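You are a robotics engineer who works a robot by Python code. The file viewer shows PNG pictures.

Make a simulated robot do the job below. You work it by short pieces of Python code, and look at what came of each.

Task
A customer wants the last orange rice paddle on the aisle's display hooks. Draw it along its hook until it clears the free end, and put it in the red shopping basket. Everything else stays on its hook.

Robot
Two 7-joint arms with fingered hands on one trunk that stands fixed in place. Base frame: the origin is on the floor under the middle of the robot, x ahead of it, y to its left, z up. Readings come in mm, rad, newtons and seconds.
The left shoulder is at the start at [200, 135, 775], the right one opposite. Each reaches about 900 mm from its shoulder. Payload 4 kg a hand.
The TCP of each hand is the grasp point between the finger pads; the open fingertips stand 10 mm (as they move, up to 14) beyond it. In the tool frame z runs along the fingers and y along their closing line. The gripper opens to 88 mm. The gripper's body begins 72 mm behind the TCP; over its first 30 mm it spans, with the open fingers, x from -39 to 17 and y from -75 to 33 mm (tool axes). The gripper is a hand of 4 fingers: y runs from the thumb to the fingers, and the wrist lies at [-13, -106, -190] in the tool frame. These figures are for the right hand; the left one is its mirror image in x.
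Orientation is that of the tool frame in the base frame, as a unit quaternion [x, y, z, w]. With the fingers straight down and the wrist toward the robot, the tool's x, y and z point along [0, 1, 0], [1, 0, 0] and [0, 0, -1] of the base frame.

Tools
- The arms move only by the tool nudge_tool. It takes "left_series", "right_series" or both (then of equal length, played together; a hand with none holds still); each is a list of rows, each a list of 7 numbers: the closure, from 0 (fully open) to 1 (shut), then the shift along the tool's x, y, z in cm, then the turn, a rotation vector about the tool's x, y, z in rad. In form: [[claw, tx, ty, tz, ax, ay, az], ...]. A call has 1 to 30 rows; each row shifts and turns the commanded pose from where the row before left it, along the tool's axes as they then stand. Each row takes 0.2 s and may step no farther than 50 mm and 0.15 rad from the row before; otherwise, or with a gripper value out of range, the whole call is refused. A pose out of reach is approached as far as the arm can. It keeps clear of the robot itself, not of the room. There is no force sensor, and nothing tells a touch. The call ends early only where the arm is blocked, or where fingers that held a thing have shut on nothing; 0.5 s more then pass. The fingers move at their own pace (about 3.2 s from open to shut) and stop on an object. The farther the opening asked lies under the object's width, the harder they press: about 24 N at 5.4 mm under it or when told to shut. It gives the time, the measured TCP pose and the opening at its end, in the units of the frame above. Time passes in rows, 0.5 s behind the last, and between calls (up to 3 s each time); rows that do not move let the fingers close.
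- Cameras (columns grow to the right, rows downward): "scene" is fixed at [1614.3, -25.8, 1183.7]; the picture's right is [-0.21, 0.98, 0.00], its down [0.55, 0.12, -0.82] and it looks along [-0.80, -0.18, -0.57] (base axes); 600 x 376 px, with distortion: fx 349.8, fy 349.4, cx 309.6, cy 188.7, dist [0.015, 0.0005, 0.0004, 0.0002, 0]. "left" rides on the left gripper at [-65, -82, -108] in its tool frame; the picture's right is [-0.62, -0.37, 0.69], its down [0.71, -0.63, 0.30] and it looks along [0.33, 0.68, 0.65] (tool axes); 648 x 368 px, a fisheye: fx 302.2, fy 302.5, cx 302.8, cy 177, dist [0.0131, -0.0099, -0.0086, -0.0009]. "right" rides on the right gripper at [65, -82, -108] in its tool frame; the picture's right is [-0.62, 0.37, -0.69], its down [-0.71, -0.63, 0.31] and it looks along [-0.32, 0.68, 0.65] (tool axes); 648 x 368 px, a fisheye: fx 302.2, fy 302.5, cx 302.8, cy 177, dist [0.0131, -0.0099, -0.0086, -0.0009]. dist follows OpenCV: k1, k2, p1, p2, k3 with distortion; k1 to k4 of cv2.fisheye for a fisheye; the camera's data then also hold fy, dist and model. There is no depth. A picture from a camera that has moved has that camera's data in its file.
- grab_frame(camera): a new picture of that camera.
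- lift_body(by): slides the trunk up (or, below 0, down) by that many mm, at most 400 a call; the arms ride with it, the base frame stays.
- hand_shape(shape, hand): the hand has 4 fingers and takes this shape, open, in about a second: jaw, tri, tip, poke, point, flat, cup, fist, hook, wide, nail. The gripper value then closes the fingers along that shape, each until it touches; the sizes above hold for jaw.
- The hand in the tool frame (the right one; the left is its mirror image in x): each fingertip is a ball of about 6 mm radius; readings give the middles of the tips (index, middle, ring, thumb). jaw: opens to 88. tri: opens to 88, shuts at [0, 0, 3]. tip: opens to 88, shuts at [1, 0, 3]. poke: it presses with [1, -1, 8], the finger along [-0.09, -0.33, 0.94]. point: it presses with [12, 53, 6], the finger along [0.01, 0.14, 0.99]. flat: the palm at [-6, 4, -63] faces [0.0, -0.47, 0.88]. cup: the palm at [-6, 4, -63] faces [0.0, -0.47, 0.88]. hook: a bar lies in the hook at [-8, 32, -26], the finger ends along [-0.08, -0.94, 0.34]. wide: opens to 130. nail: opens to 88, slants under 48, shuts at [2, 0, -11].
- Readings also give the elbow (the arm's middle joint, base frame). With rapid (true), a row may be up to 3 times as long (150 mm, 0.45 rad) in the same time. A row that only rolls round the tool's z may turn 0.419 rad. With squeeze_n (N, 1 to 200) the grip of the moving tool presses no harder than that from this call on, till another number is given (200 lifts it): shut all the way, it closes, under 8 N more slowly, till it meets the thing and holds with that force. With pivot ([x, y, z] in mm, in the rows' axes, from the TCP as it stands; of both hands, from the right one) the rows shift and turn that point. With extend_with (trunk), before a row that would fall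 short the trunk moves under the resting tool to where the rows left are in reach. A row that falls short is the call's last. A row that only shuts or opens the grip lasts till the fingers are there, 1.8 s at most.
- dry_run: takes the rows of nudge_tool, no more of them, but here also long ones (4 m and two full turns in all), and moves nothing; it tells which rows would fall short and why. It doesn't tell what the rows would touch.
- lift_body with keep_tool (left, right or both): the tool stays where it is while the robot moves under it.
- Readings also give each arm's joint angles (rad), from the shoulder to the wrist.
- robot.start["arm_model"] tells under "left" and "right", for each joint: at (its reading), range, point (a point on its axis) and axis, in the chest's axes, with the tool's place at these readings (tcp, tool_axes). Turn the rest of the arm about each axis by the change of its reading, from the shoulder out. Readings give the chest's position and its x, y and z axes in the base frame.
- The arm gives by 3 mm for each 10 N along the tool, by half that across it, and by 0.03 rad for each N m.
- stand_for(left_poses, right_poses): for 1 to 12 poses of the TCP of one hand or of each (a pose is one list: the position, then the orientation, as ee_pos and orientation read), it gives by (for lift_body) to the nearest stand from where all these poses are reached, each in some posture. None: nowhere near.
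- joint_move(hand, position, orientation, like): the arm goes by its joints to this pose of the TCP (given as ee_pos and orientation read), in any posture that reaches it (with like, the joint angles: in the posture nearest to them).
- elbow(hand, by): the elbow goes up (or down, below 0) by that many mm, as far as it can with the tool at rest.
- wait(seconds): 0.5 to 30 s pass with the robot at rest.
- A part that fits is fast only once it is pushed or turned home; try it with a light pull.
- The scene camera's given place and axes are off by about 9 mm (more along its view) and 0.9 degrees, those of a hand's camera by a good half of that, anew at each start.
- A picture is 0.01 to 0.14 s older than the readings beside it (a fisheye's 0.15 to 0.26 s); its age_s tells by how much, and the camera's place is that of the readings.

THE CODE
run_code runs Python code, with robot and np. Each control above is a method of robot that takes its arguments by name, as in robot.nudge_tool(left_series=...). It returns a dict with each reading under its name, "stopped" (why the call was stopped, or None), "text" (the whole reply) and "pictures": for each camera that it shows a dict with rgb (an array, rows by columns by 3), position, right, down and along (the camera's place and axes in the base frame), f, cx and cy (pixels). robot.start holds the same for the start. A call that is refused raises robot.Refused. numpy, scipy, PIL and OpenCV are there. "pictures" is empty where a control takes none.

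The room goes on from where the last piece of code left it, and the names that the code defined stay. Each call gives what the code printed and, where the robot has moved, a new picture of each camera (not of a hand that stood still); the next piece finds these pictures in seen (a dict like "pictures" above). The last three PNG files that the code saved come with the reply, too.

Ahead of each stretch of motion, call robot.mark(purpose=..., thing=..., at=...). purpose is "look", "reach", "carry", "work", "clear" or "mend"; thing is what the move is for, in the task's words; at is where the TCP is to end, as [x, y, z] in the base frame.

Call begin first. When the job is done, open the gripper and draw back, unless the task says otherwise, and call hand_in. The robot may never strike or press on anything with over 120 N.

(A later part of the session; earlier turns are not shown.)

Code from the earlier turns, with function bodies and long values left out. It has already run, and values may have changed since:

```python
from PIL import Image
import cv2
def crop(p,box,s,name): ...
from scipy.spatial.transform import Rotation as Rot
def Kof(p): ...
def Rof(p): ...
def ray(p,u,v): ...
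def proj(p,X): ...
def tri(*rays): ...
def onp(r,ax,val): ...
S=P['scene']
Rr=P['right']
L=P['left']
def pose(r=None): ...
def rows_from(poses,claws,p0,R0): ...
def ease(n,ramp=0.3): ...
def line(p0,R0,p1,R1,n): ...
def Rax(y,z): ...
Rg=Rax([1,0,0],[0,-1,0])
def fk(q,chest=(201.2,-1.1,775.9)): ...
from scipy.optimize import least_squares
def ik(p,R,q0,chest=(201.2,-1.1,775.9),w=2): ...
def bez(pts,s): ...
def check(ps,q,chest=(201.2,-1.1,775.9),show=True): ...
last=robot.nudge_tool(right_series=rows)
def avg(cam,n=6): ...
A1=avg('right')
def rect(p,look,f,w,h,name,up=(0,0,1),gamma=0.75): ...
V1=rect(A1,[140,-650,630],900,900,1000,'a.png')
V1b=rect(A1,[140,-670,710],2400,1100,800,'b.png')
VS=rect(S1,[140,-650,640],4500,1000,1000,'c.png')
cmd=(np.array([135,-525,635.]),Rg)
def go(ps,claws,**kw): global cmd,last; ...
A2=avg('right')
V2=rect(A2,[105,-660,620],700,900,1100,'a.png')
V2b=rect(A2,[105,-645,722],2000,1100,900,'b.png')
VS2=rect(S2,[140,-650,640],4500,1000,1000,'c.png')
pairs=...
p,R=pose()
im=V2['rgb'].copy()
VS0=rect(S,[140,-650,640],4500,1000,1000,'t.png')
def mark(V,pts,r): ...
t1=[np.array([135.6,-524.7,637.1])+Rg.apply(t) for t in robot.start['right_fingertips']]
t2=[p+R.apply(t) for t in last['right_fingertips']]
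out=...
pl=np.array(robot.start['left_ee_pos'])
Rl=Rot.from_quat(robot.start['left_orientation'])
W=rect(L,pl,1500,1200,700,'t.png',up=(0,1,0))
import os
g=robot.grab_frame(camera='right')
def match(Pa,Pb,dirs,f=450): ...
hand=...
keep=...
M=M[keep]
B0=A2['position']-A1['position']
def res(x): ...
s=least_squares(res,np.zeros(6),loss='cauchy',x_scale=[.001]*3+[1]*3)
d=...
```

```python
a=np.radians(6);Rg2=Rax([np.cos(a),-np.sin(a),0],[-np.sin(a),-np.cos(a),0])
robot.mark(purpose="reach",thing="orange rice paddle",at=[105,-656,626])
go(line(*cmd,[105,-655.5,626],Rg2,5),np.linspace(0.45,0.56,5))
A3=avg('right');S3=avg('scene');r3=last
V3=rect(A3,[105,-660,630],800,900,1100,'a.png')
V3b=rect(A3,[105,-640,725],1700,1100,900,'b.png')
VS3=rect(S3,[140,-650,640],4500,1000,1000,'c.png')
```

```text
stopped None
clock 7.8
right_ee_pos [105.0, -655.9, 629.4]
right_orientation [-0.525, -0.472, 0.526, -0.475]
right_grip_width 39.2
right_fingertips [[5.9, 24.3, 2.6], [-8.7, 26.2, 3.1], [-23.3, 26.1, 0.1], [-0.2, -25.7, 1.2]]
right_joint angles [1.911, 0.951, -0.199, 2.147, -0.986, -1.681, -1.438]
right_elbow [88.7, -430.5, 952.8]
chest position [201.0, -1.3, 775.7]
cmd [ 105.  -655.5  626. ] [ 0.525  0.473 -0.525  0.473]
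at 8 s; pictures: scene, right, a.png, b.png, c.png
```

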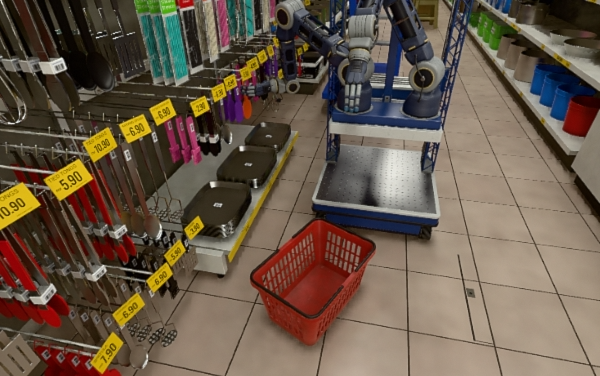

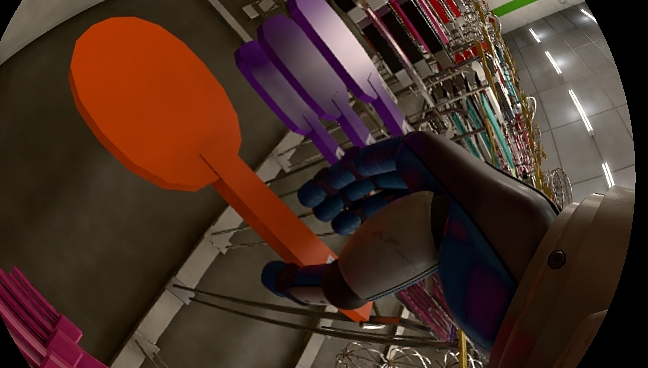

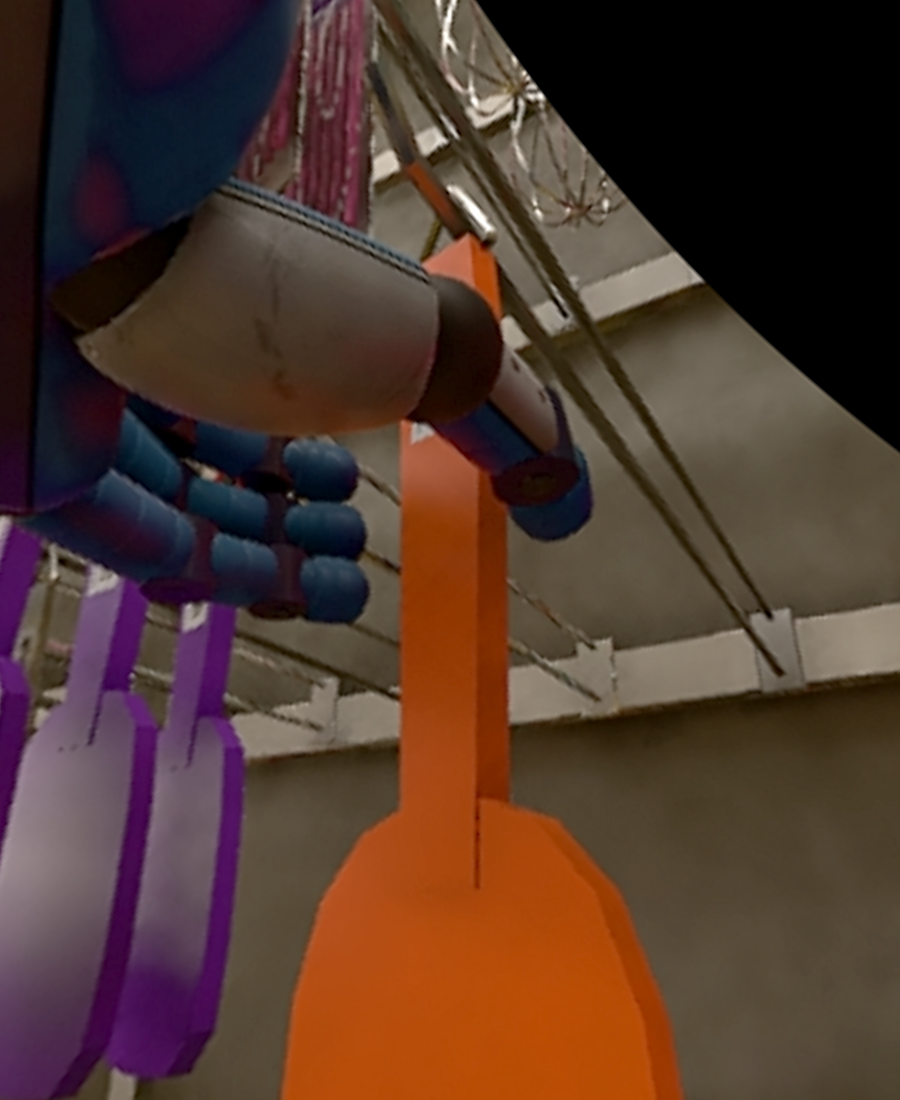

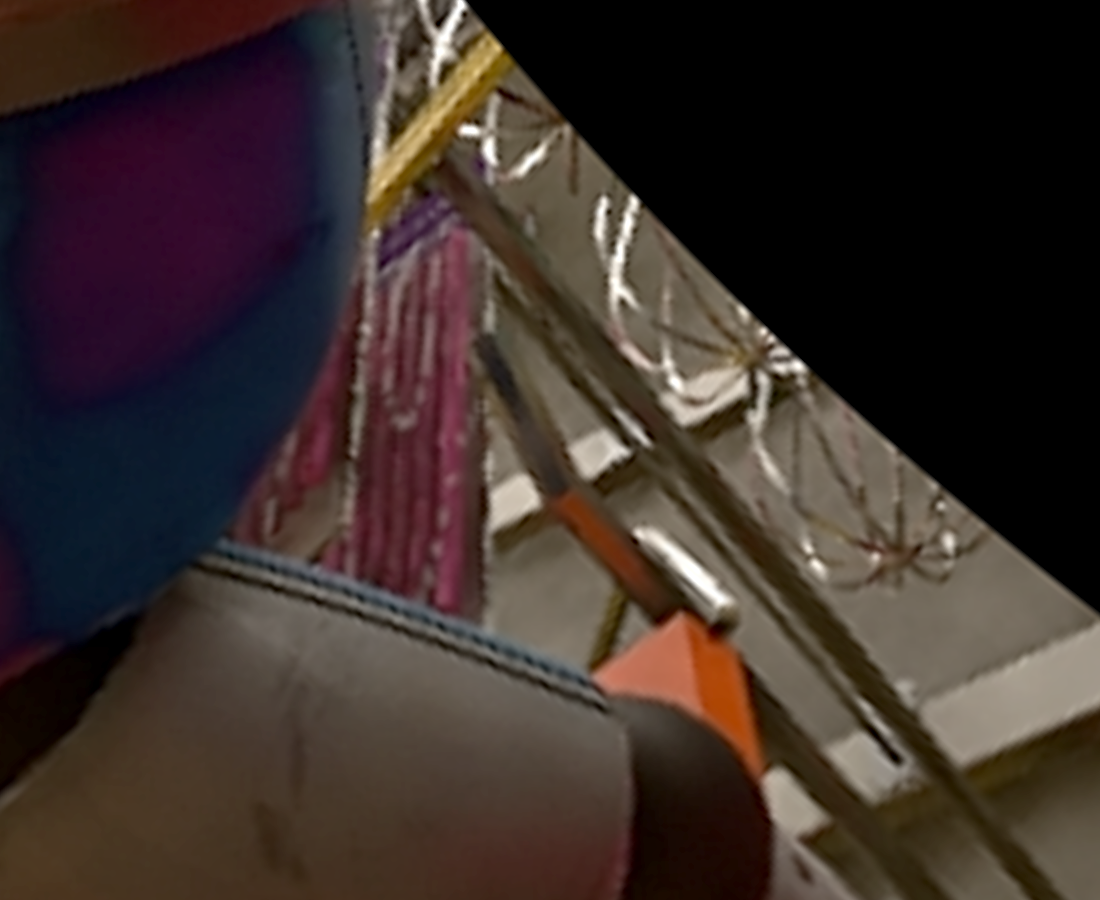

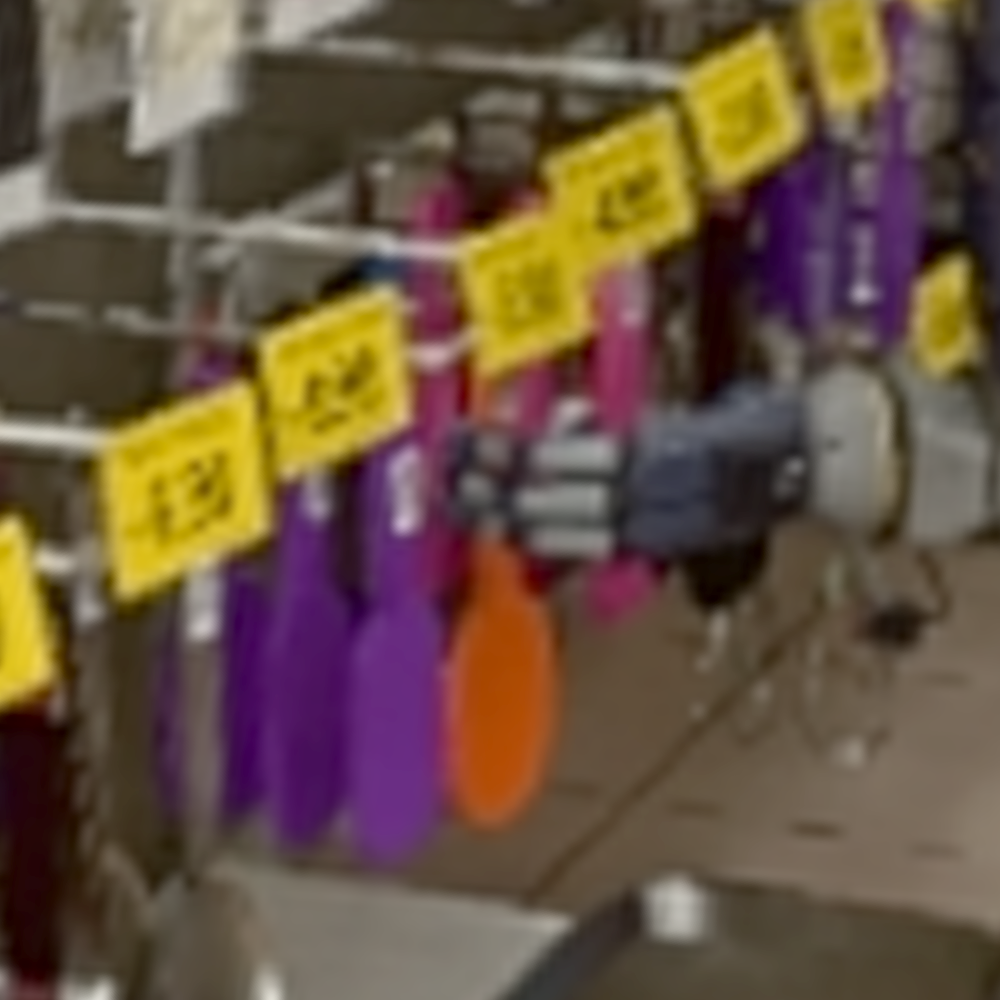

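```python
third=dict(top_front_r=(V3b,682,612),tip=(V3b,492,335),bend=(V3b,565,495),apex=(V3b,645,535),neck_fr=(V3,477,797),neck_fl=(V3,400,810),neck_br=(V3,510,803),slit=(V3,478,888),root=(V3,781,673),root2=(V3,770,615))
for n,c in third.items():
    a,b=pairs[n];print(n,tri(ray(*a),ray(*b),ray(*c)),tri(ray(*b),ray(*c)))
print('tag rod end',onp(ray(V3b,435,155),0,105),'tag edge',[onp(ray(V3b,u,v),2,725) for u,v in [(375,225),(440,145),(510,60),(490,38)]],[onp(ray(V2b,u,v),2,725) for u,v in [(180,352),(350,195),(538,20)]],[onp(ray(V1,u,v),2,725) for u,v in [(450,112),(565,55)]])
p,R=pose();t3=[p+R.apply(t) for t in last['right_fingertips']];print(np.array(t3))
Image.fromarray(mark(V3,t3,6)[350:750,200:700]).resize((1250,1000),Image.LANCZOS).save('a.png')
d=np.clip(np.abs(VS3['rgb'].astype(int)-VS['rgb'].astype(int))*3,0,255).astype(np.uint8)
hc=[np.array([105,-660,z]) for z in (595,670)]
Image.fromarray(np.vstack([mark(VS3,t3+hc,6)[360:620,340:740],mark(dict(VS3,rgb=d),t3,6)[360:620,340:740]])).resize((1000,1300),Image.LANCZOS).save('b.png')
```

```text
top_front_r (array([  96.2, -653.2,  702. ]), [0.2, 0.7, 0.5]) (array([  92.9, -646.6,  694.7]), [0.1, 0.1])
tip (array([ 103.6, -626.3,  730. ]), [0.4, 1.2, 0.9]) (array([  98.6, -619.4,  718.3]), [0.3, 0.3])
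bend (array([ 103.6, -640.9,  715.1]), [0.8, 0.6, 0.8]) (array([ 100. , -635.7,  708.3]), [0.0, 0.0])
apex (array([ 104.2, -660.4,  728. ]), [0.2, 0.7, 0.5]) (array([ 101. , -654.5,  720.8]), [0.1, 0.1])
neck_fr (array([  97.4, -655.4,  581.8]), [0.2, 0.7, 0.9]) (array([  91.4, -643.7,  580.1]), [0.7, 0.7])
neck_fl (array([ 113.7, -658.1,  581.5]), [0.5, 1.2, 0.7]) (array([ 109.1, -650.6,  580.2]), [0.9, 0.9])
neck_br (array([  95.4, -663.2,  582. ]), [0.1, 0.6, 0.7]) (array([  90.5, -652.5,  580.5]), [0.6, 0.6])
slit (array([  98.1, -656.7,  569.1]), [0.7, 1.1, 0.4]) (array([  96.5, -653.3,  568.5]), [0.8, 0.8])
root (array([  102.6, -1082.5,   714.9]), [0.6, 1.7, 1.6]) (array([  83.1, -931. ,  673.6]), [0.7, 0.7])
root2 (array([  104.4, -1095.7,   759.7]), [0.8, 2.0, 1.8]) (array([  86. , -954. ,  710.8]), [0.8, 0.8])
tag rod end [ 105.  -614.3  760. ] tag edge [array([ 103., -604.,  725.]), array([  91.4, -600.4,  725. ]), array([  79.8, -596.9,  725. ]), array([  80.1, -593.8,  725. ])] [array([ 134.3, -614.8,  725. ]), array([ 106.4, -605.9,  725. ]), array([  79.6, -597.3,  725. ])] [array([ 125.6, -611.1,  725. ]), array([  92.4, -600.9,  725. ])]
[[ 128.909 -661.033  623.564]
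 [ 130.721 -661.668  638.17 ]
 [ 130.907 -658.614  652.758]
 [  79.314 -654.425  629.548]]
at 8 s; pictures: a.png, b.png
```

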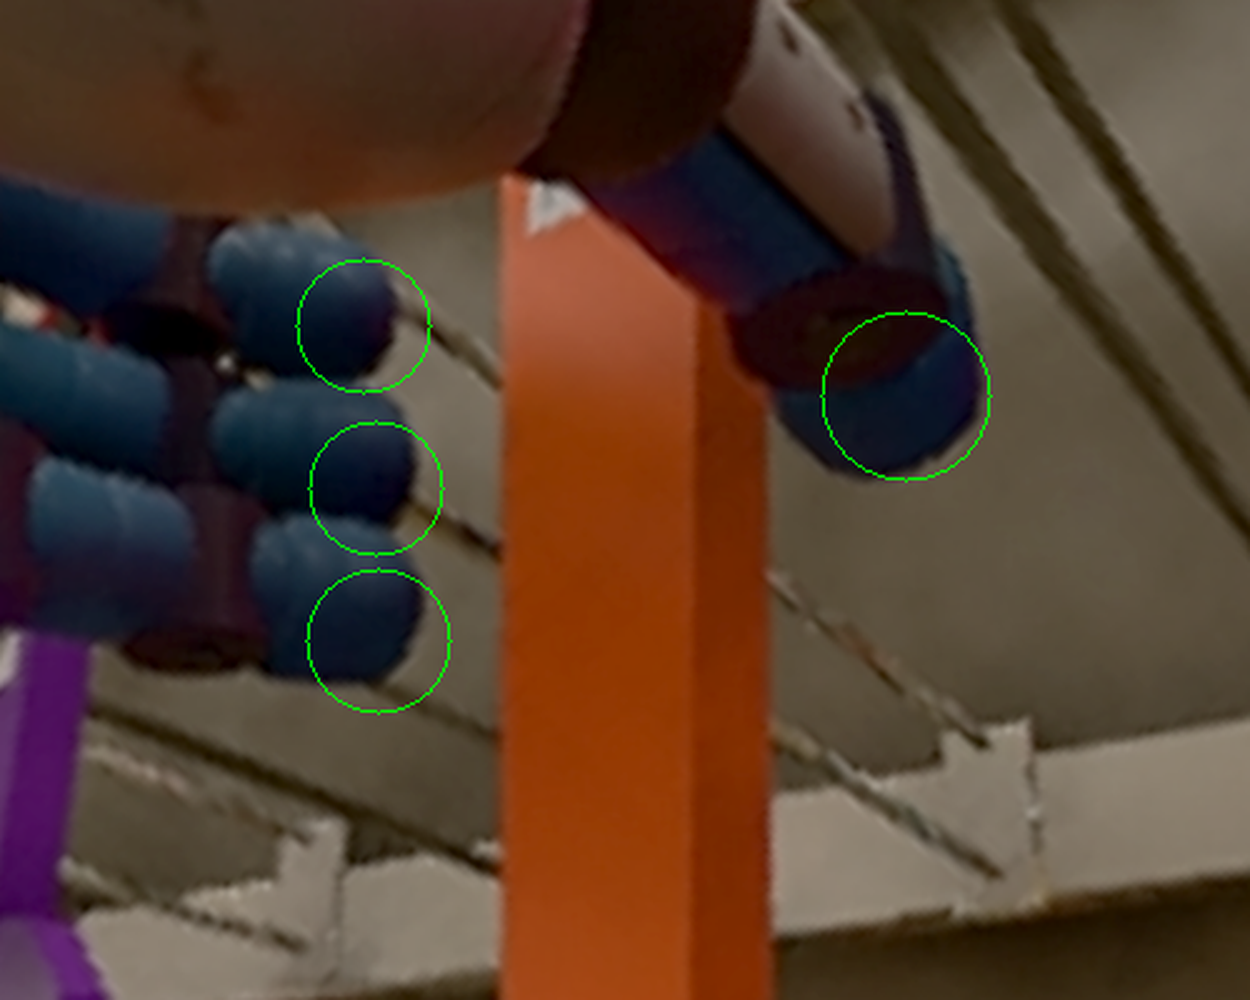

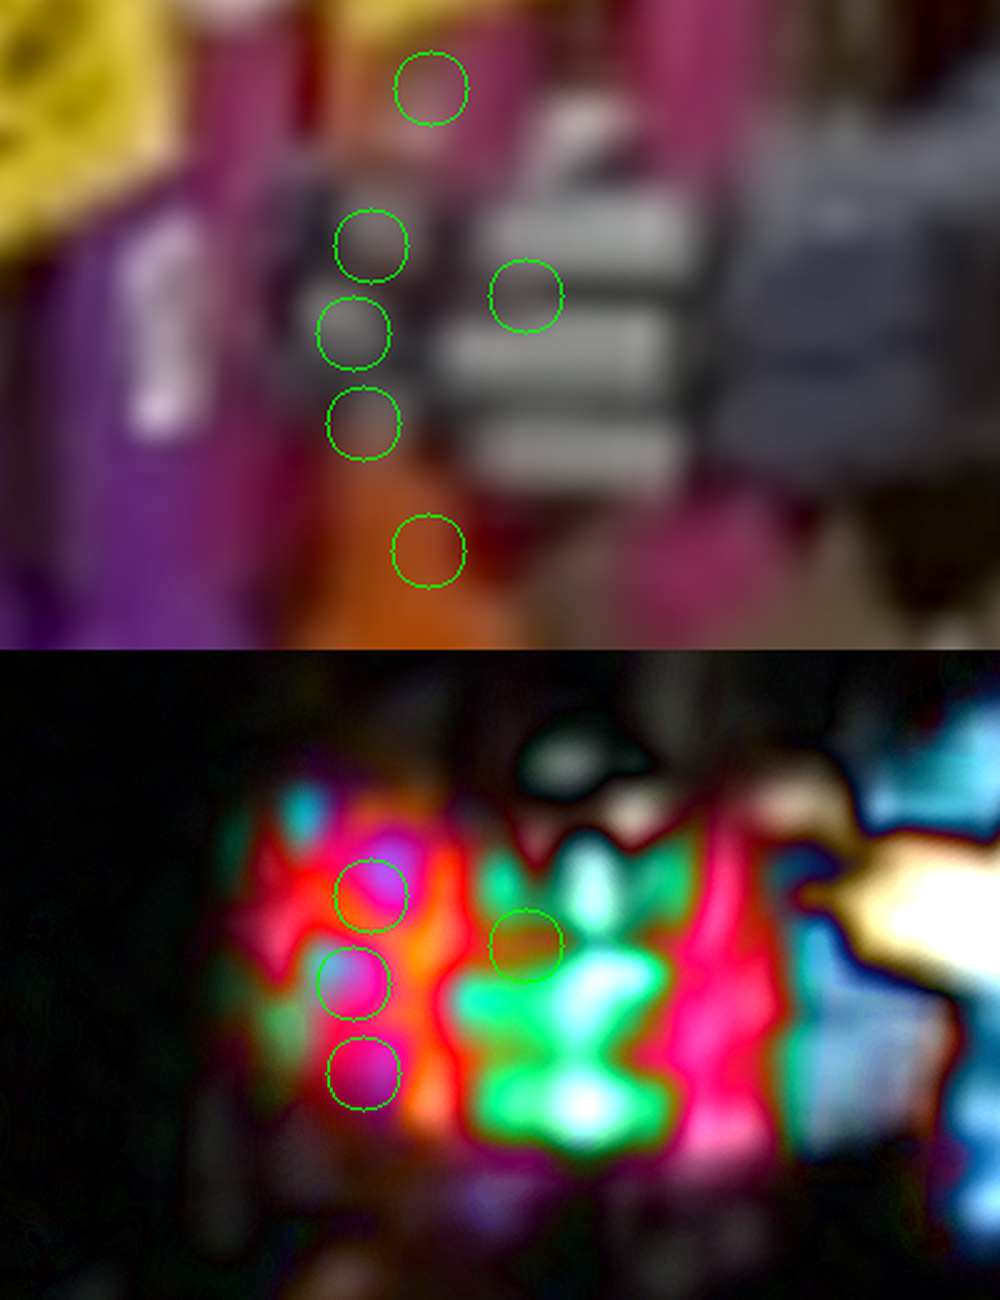

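```python
robot.mark(purpose="reach",thing="orange rice paddle",at=[105,-656,626])
go([cmd,cmd],[1,1],squeeze_n=15)
A4=avg('right');r4=last
V4=rect(A4,[105,-660,630],800,900,1100,'a.png')
V4b=rect(A4,[105,-640,725],1700,1100,900,'b.png')
```

```text
stopped None
clock 9.8
right_ee_pos [105.2, -655.6, 629.2]
right_orientation [-0.524, -0.473, 0.526, -0.474]
right_grip_width 12.0
right_fingertips [[4.7, 10.4, 4.2], [-9.1, 10.3, 4.8], [-22.5, 11.3, 0.5], [0.0, -16.4, 1.5]]
right_joint angles [1.909, 0.951, -0.199, 2.147, -0.986, -1.681, -1.44]
right_elbow [88.1, -428.9, 956.3]
chest position [201.0, -1.3, 775.7]
cmd [ 105.  -655.5  626. ] [ 0.525  0.473 -0.525  0.473]
at 10 s; pictures: scene, right, a.png, b.png
```

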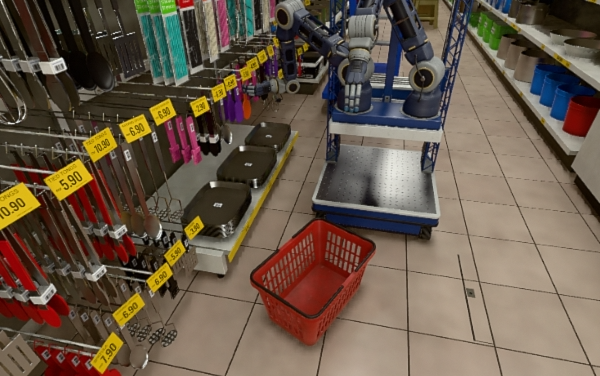

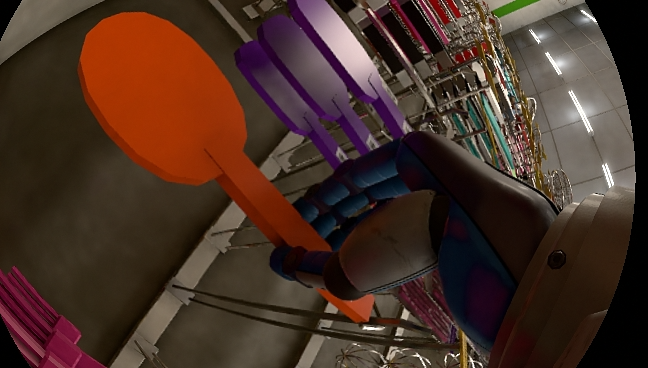

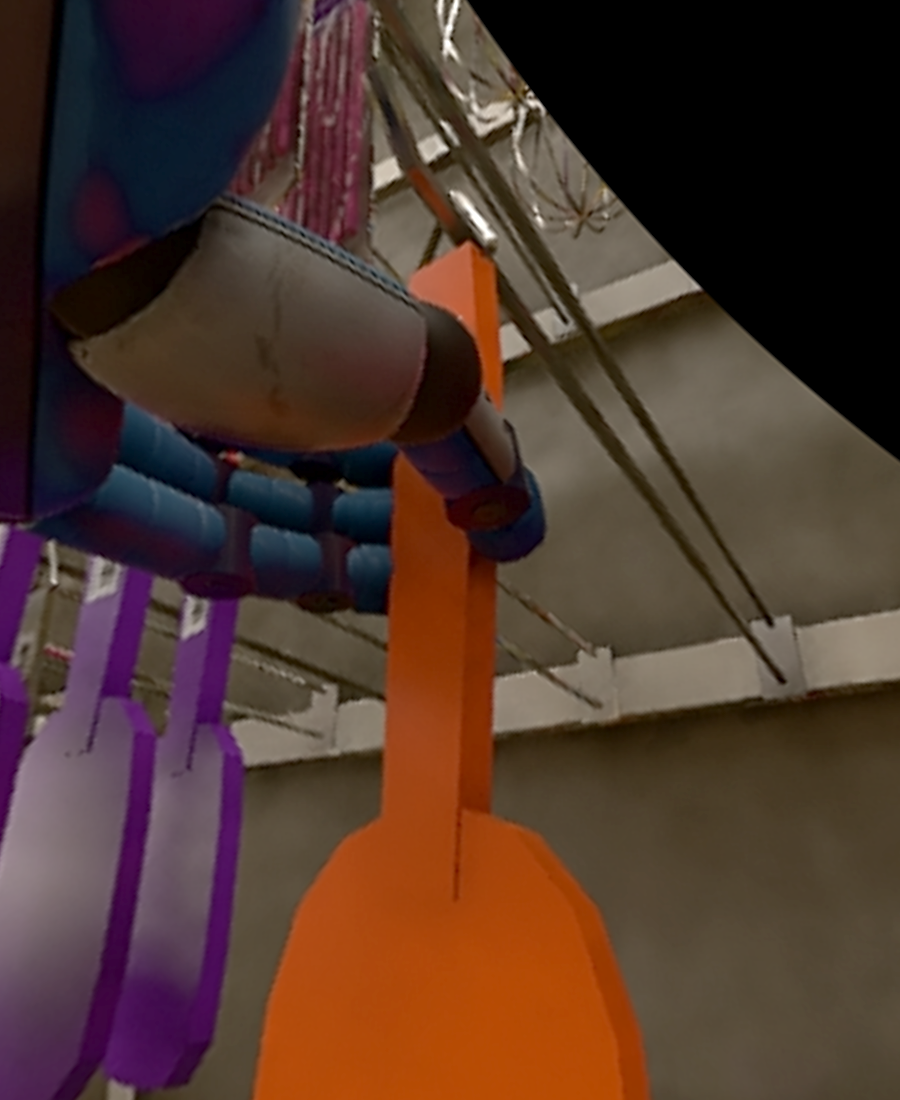

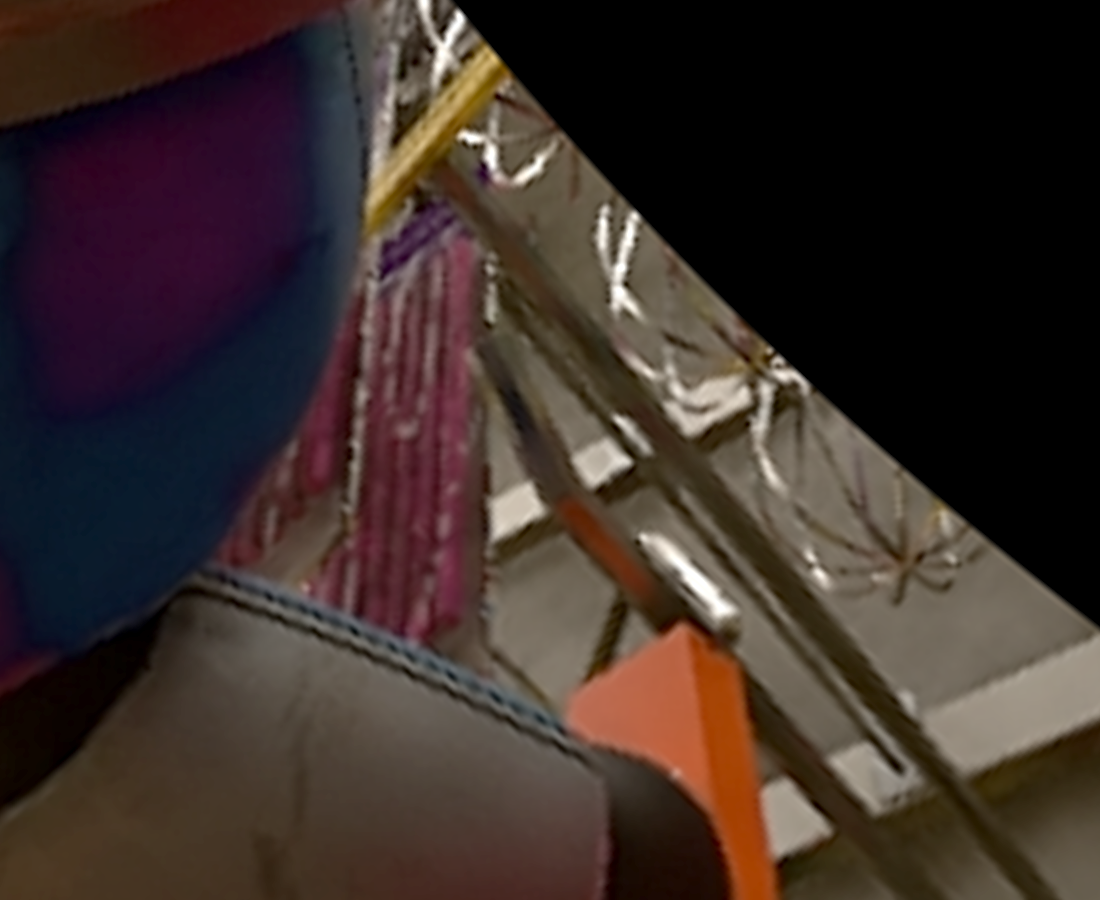

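```python
G=cmd[0].copy()
path=[(1,2.5),(5,4.5),(10,5),(15,5.3),(19,6.5),(23,8.8),(27,11.5),(31,14),(35,15.5),(38,15.5),(40,15)]
robot.mark(purpose="work",thing="orange rice paddle",at=list(G+[0,40,15]))
go([(G+[0,a,b],Rg2) for a,b in path],[1]*len(path))
A5=avg('right');r5=last
V5=rect(A5,[105,-620,645],800,900,1100,'a.png')
V5b=rect(A5,[105,-600,740],1700,1100,900,'b.png')
```

```text
stopped None
clock 12.4
right_ee_pos [105.7, -614.7, 643.9]
right_orientation [-0.525, -0.473, 0.526, -0.474]
right_grip_width 12.3
right_fingertips [[5.2, 10.3, 3.0], [-9.6, 10.2, 3.1], [-22.6, 10.2, -0.5], [1.2, -17.1, 1.0]]
right_joint angles [1.93, 0.899, -0.237, 2.279, -1.045, -1.747, -1.497]
right_elbow [84.4, -418.1, 969.2]
chest position [201.0, -1.3, 775.7]
cmd [ 105.  -615.5  641. ] [ 0.525  0.473 -0.525  0.473]
at 12 s; pictures: scene, right, a.png, b.png
```

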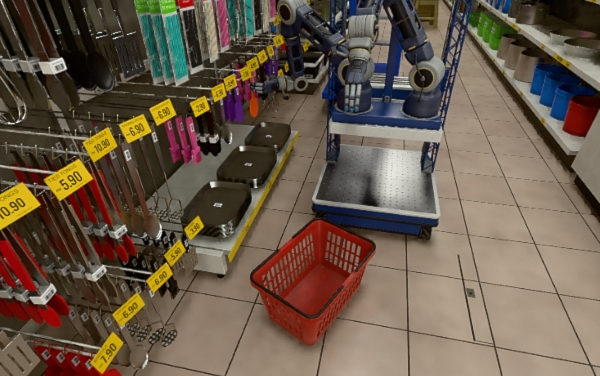

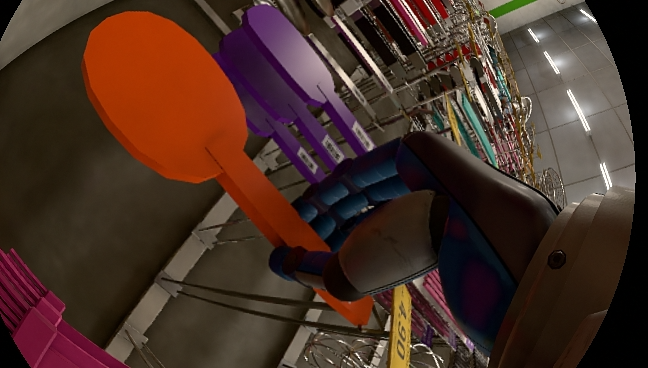

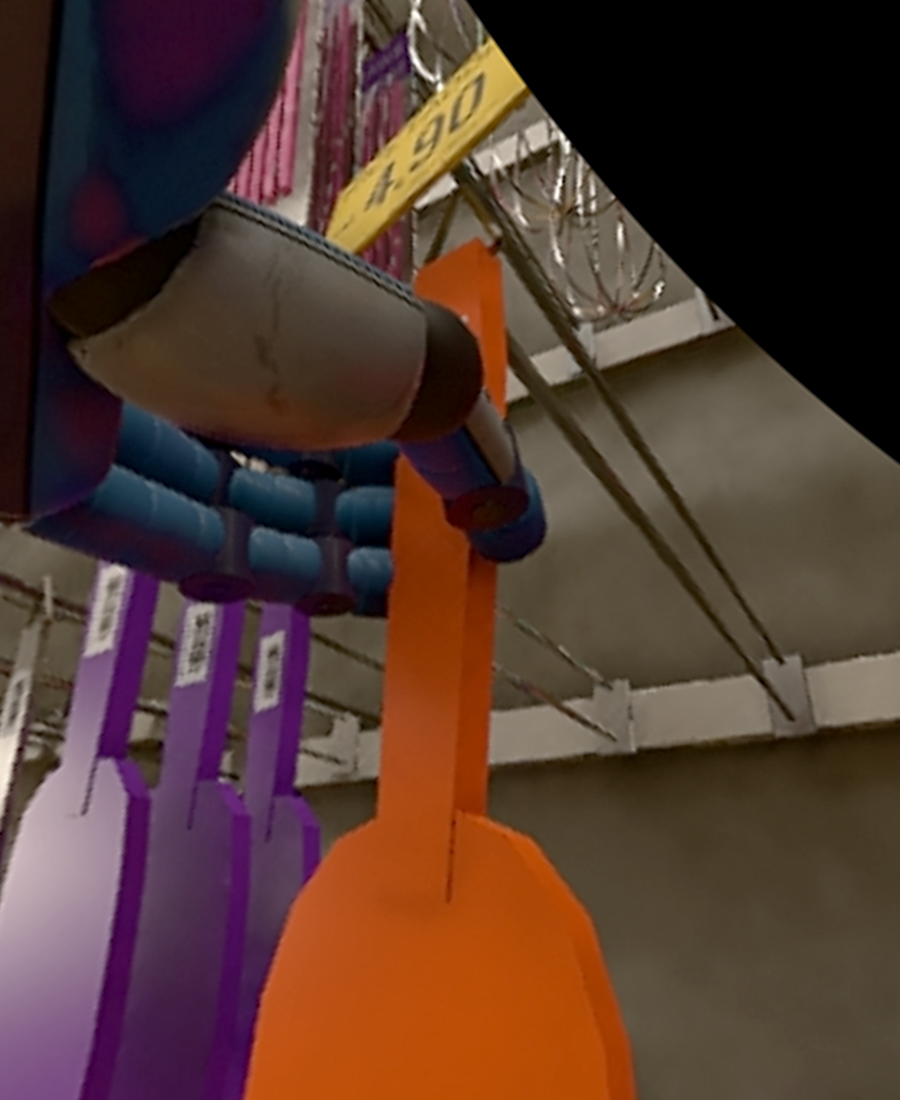

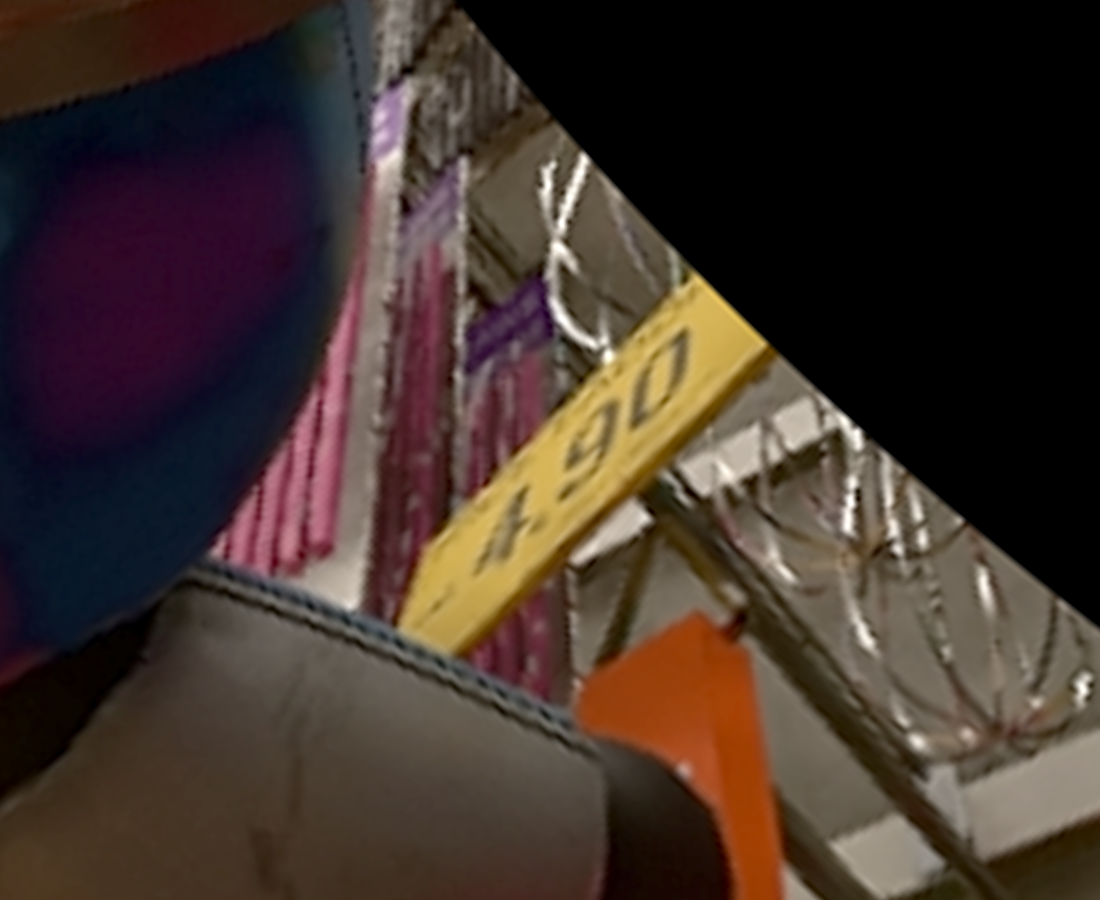

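```python
print('tip px',proj(V5b,[104,-627,731]))
WL=rect(L,[728,-195,100],1300,1000,900,'a.png',up=(1,0,0),gamma=.6)
WR=rect(Rr,[728,-195,100],1400,1000,900,'b.png',up=(1,0,0),gamma=.6)
for uv in [(450,177),(511,153),(548,270),(475,289)]: print(onp(ray(L,*uv),2,8))
for uv in [(88,100),(182,86)]: print('R',onp(ray(Rr,*uv),2,8))
def Rdown(yaw): 
    a=np.radians(yaw);return Rax([np.cos(a),np.sin(a),0],[0,0,-1])
Rb=Rdown(58)
c0=cmd[0]
out=[(c0+np.array(d),Rg2) for d in [(0,.5,-4),(0,1.5,-12),(0,3,-21),(0,8,-30),(2,19,-38),(7,35,-46)]]
st=out[-1][0];rv=(Rg2.inv()*Rb).as_rotvec()
n=24;t=(np.arange(n)+.5)/n;v=np.minimum(1,np.minimum(t/.25+.45,(1-t)/.25));ss=np.cumsum(v)/v.sum()
carry=out+[(bez([st,[190,-490,520],[500,-600,500],[738,-165,500]],s),Rg2*Rot.from_rotvec(rv*s**1.2)) for s in ss]
down=line(np.array([738,-165,500.]),Rb,[738,-165,245],Rb,10)
q=check(carry+down,np.array(last['right_joint angles']))
rows=rows_from(carry,[1]*30,*cmd);r=np.array(rows);print(np.linalg.norm(r[:,1:4],axis=1).max(),np.linalg.norm(r[:,4:],axis=1).max())
print(robot.dry_run(right_series=rows)['text'])
test=carry[1::2]+down
print(robot.dry_run(right_series=rows_from(test,[1]*30,*cmd))['text'])
```

```text
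tip px [680.812 633.465]
[ 938.6 -180.2    8. ]
[ 840.  -365.8    8. ]
[ 520.5 -212.7    8. ]
[624.9 -22.3   8. ]
R [659.  -35.4   8. ]
R [ 968.6 -178.2    8. ]
[ 105. -615.  637.] [ 1.93  0.92 -0.23  2.27 -1.04 -1.75 -1.51] 0.0 [  83. -422.  965.] [  19. -415.  650.] 356.0
[ 105. -614.  629.] [ 1.93  0.95 -0.23  2.26 -1.04 -1.76 -1.52] 0.0 [  81. -426.  957.] [  19. -414.  642.] 358.0
[ 105. -612.  620.] [ 1.94  0.98 -0.23  2.25 -1.04 -1.77 -1.54] 0.0 [  78. -430.  948.] [  19. -413.  633.] 361.0
[ 105. -608.  611.] [ 1.94  1.   -0.23  2.25 -1.05 -1.79 -1.56] 0.0 [  75. -434.  939.] [  19. -408.  624.] 361.0
[ 107. -596.  603.] [ 1.95  1.03 -0.23  2.27 -1.06 -1.82 -1.6 ] 0.0 [  71. -437.  931.] [  21. -397.  616.] 355.0
[ 112. -580.  595.] [ 1.96  1.06 -0.24  2.31 -1.08 -1.85 -1.66] 0.0 [  68. -440.  921.] [  26. -381.  608.] 345.0
[ 119. -574.  589.] [ 1.95  1.07 -0.24  2.33 -1.08 -1.85 -1.68] 0.0 [  70. -442.  919.] [  31. -375.  606.] 339.0
[ 129. -566.  582.] [ 1.93  1.07 -0.25  2.35 -1.09 -1.83 -1.7 ] 0.0 [  76. -445.  917.] [  38. -370.  607.] 332.0
[ 144. -558.  573.] [ 1.9   1.07 -0.25  2.38 -1.09 -1.8  -1.71] 0.0 [  85. -449.  918.] [  48. -366.  609.] 322.0
[ 164. -550.  564.] [ 1.85  1.06 -0.25  2.42 -1.08 -1.75 -1.72] 0.0 [ 100. -452.  921.] [  63. -364.  614.] 312.0
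[ 186. -544.  556.] [ 1.8   1.04 -0.25  2.45 -1.05 -1.68 -1.72] 0.0 [ 118. -455.  927.] [  80. -365.  620.] 302.0
[ 211. -538.  548.] [ 1.73  1.02 -0.23  2.48 -1.01 -1.61 -1.7 ] 0.0 [ 139. -456.  935.] [ 101. -368.  627.] 294.0
[ 239. -533.  541.] [ 1.66  0.99 -0.21  2.5  -0.97 -1.52 -1.68] 0.0 [ 163. -455.  944.] [ 125. -373.  635.] 286.0
[ 268. -527.  535.] [ 1.58  0.95 -0.18  2.52 -0.91 -1.43 -1.64] 0.0 [ 190. -451.  955.] [ 151. -379.  644.] 282.0
[ 299. -520.  529.] [ 1.5   0.92 -0.15  2.52 -0.85 -1.32 -1.59] 0.0 [ 216. -443.  967.] [ 181. -386.  652.] 280.0
[ 332. -512.  524.] [ 1.42  0.88 -0.11  2.52 -0.8  -1.19 -1.53] 0.0 [ 243. -433.  979.] [ 213. -392.  661.] 282.0
[ 367. -501.  519.] [ 1.33  0.84 -0.06  2.5  -0.76 -1.06 -1.46] 0.0 [ 267. -421.  990.] [ 247. -398.  669.] 288.0
[ 402. -488.  515.] [ 1.26  0.81 -0.01  2.47 -0.73 -0.92 -1.38] 0.0 [ 289. -408.  999.] [ 285. -403.  677.] 297.0
[ 439. -472.  512.] [ 1.19  0.79  0.05  2.42 -0.72 -0.78 -1.29] 0.0 [ 307. -396. 1005.] [ 324. -406.  684.] 311.0
[ 476. -453.  509.] [ 1.14  0.78  0.13  2.37 -0.73 -0.63 -1.18] 0.0 [ 322. -386. 1008.] [ 365. -405.  690.] 328.0
[ 514. -429.  506.] [ 1.11  0.78  0.23  2.3  -0.77 -0.48 -1.07] 0.0 [ 333. -382. 1007.] [ 409. -402.  695.] 347.0
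[ 552. -400.  504.] [ 1.11  0.81  0.36  2.22 -0.82 -0.31 -0.97] 0.0 [ 340. -385.  999.] [ 454. -394.  698.] 370.0
[ 590. -366.  503.] [ 1.13  0.88  0.54  2.14 -0.83 -0.13 -0.91] 0.0 [ 344. -398.  981.] [ 500. -381.  700.] 394.0
[ 628. -326.  501.] [ 1.13  0.97  0.69  2.04 -0.8   0.04 -0.9 ] 0.0 [ 357. -409.  955.] [ 547. -362.  701.] 421.0
[ 662. -284.  501.] [ 1.08  1.06  0.79  1.94 -0.76  0.18 -0.9 ] 0.0 [ 378. -412.  929.] [ 591. -338.  699.] 447.0
[ 690. -245.  500.] [ 1.02  1.14  0.86  1.85 -0.72  0.28 -0.91] 0.0 [ 402. -408.  906.] [ 628. -315.  697.] 470.0
[ 711. -211.  500.] [ 0.96  1.2   0.91  1.77 -0.69  0.35 -0.91] 0.0 [ 422. -400.  888.] [ 656. -293.  694.] 489.0
[ 726. -186.  500.] [ 0.91  1.24  0.94  1.71 -0.66  0.4  -0.91] 0.0 [ 438. -392.  874.] [ 676. -276.  692.] 503.0
[ 735. -170.  500.] [ 0.88  1.26  0.95  1.67 -0.65  0.42 -0.91] 0.0 [ 447. -386.  866.] [ 689. -265.  690.] 512.0
[ 738. -165.  500.] [ 0.87  1.27  0.96  1.66 -0.65  0.43 -0.91] 0.0 [ 450. -383.  863.] [ 693. -262.  690.] 515.0
[ 738. -165.  494.] [ 0.86  1.28  0.95  1.65 -0.65  0.43 -0.92] 0.0 [ 452. -383.  859.] [ 693. -262.  684.] 516.0
[ 738. -165.  476.] [ 0.85  1.32  0.93  1.64 -0.66  0.41 -0.93] 0.0 [ 456. -383.  846.] [ 693. -262.  665.] 520.0
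[ 738. -165.  445.] [ 0.84  1.38  0.91  1.6  -0.68  0.38 -0.95] 0.0 [ 462. -382.  824.] [ 693. -262.  635.] 527.0
[ 738. -165.  409.] [ 0.82  1.45  0.88  1.55 -0.71  0.36 -0.98] 0.0 [ 467. -380.  795.] [ 693. -262.  599.] 538.0
[ 738. -165.  372.] [ 0.81  1.54  0.86  1.49 -0.72  0.35 -1.01] 0.0 [ 471. -377.  765.] [ 693. -262.  562.] 551.0
[ 738. -165.  336.] [ 0.79  1.63  0.86  1.41 -0.74  0.34 -1.06] 0.0 [ 472. -372.  732.] [ 693. -262.  526.] 566.0
[ 738. -165.  300.] [ 0.78  1.72  0.87  1.32 -0.75  0.36 -1.11] 0.0 [ 471. -364.  699.] [ 693. -262.  489.] 583.0
[ 738. -165.  269.] [ 0.77  1.81  0.89  1.23 -0.76  0.37 -1.17] 0.0 [ 468. -355.  670.] [ 693. -262.  459.] 599.0
[ 738. -165.  251.] [ 0.76  1.86  0.9   1.17 -0.76  0.39 -1.21] 0.0 [ 466. -349.  652.] [ 693. -262.  441.] 609.0
[ 738. -165.  245.] [ 0.76  1.88  0.91  1.14 -0.76  0.4  -1.22] 0.0 [ 465. -346.  646.] [ 693. -262.  435.] 612.0
5.509810415063712 0.10661142376711727
every row is in reach
right fingertips at the last pose, as now bent (base frame): [[739.0, -154.0, 500.0], [751.0, -161.0, 500.0], [763.0, -169.0, 503.0], [729.0, -178.0, 501.0]]
every row is in reach
right fingertips at the last pose, as now bent (base frame): [[740.0, -153.0, 245.0], [752.0, -161.0, 245.0], [763.0, -168.0, 248.0], [729.0, -178.0, 246.0]]
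at 12 s; pictures: scene, a.png, b.png
```

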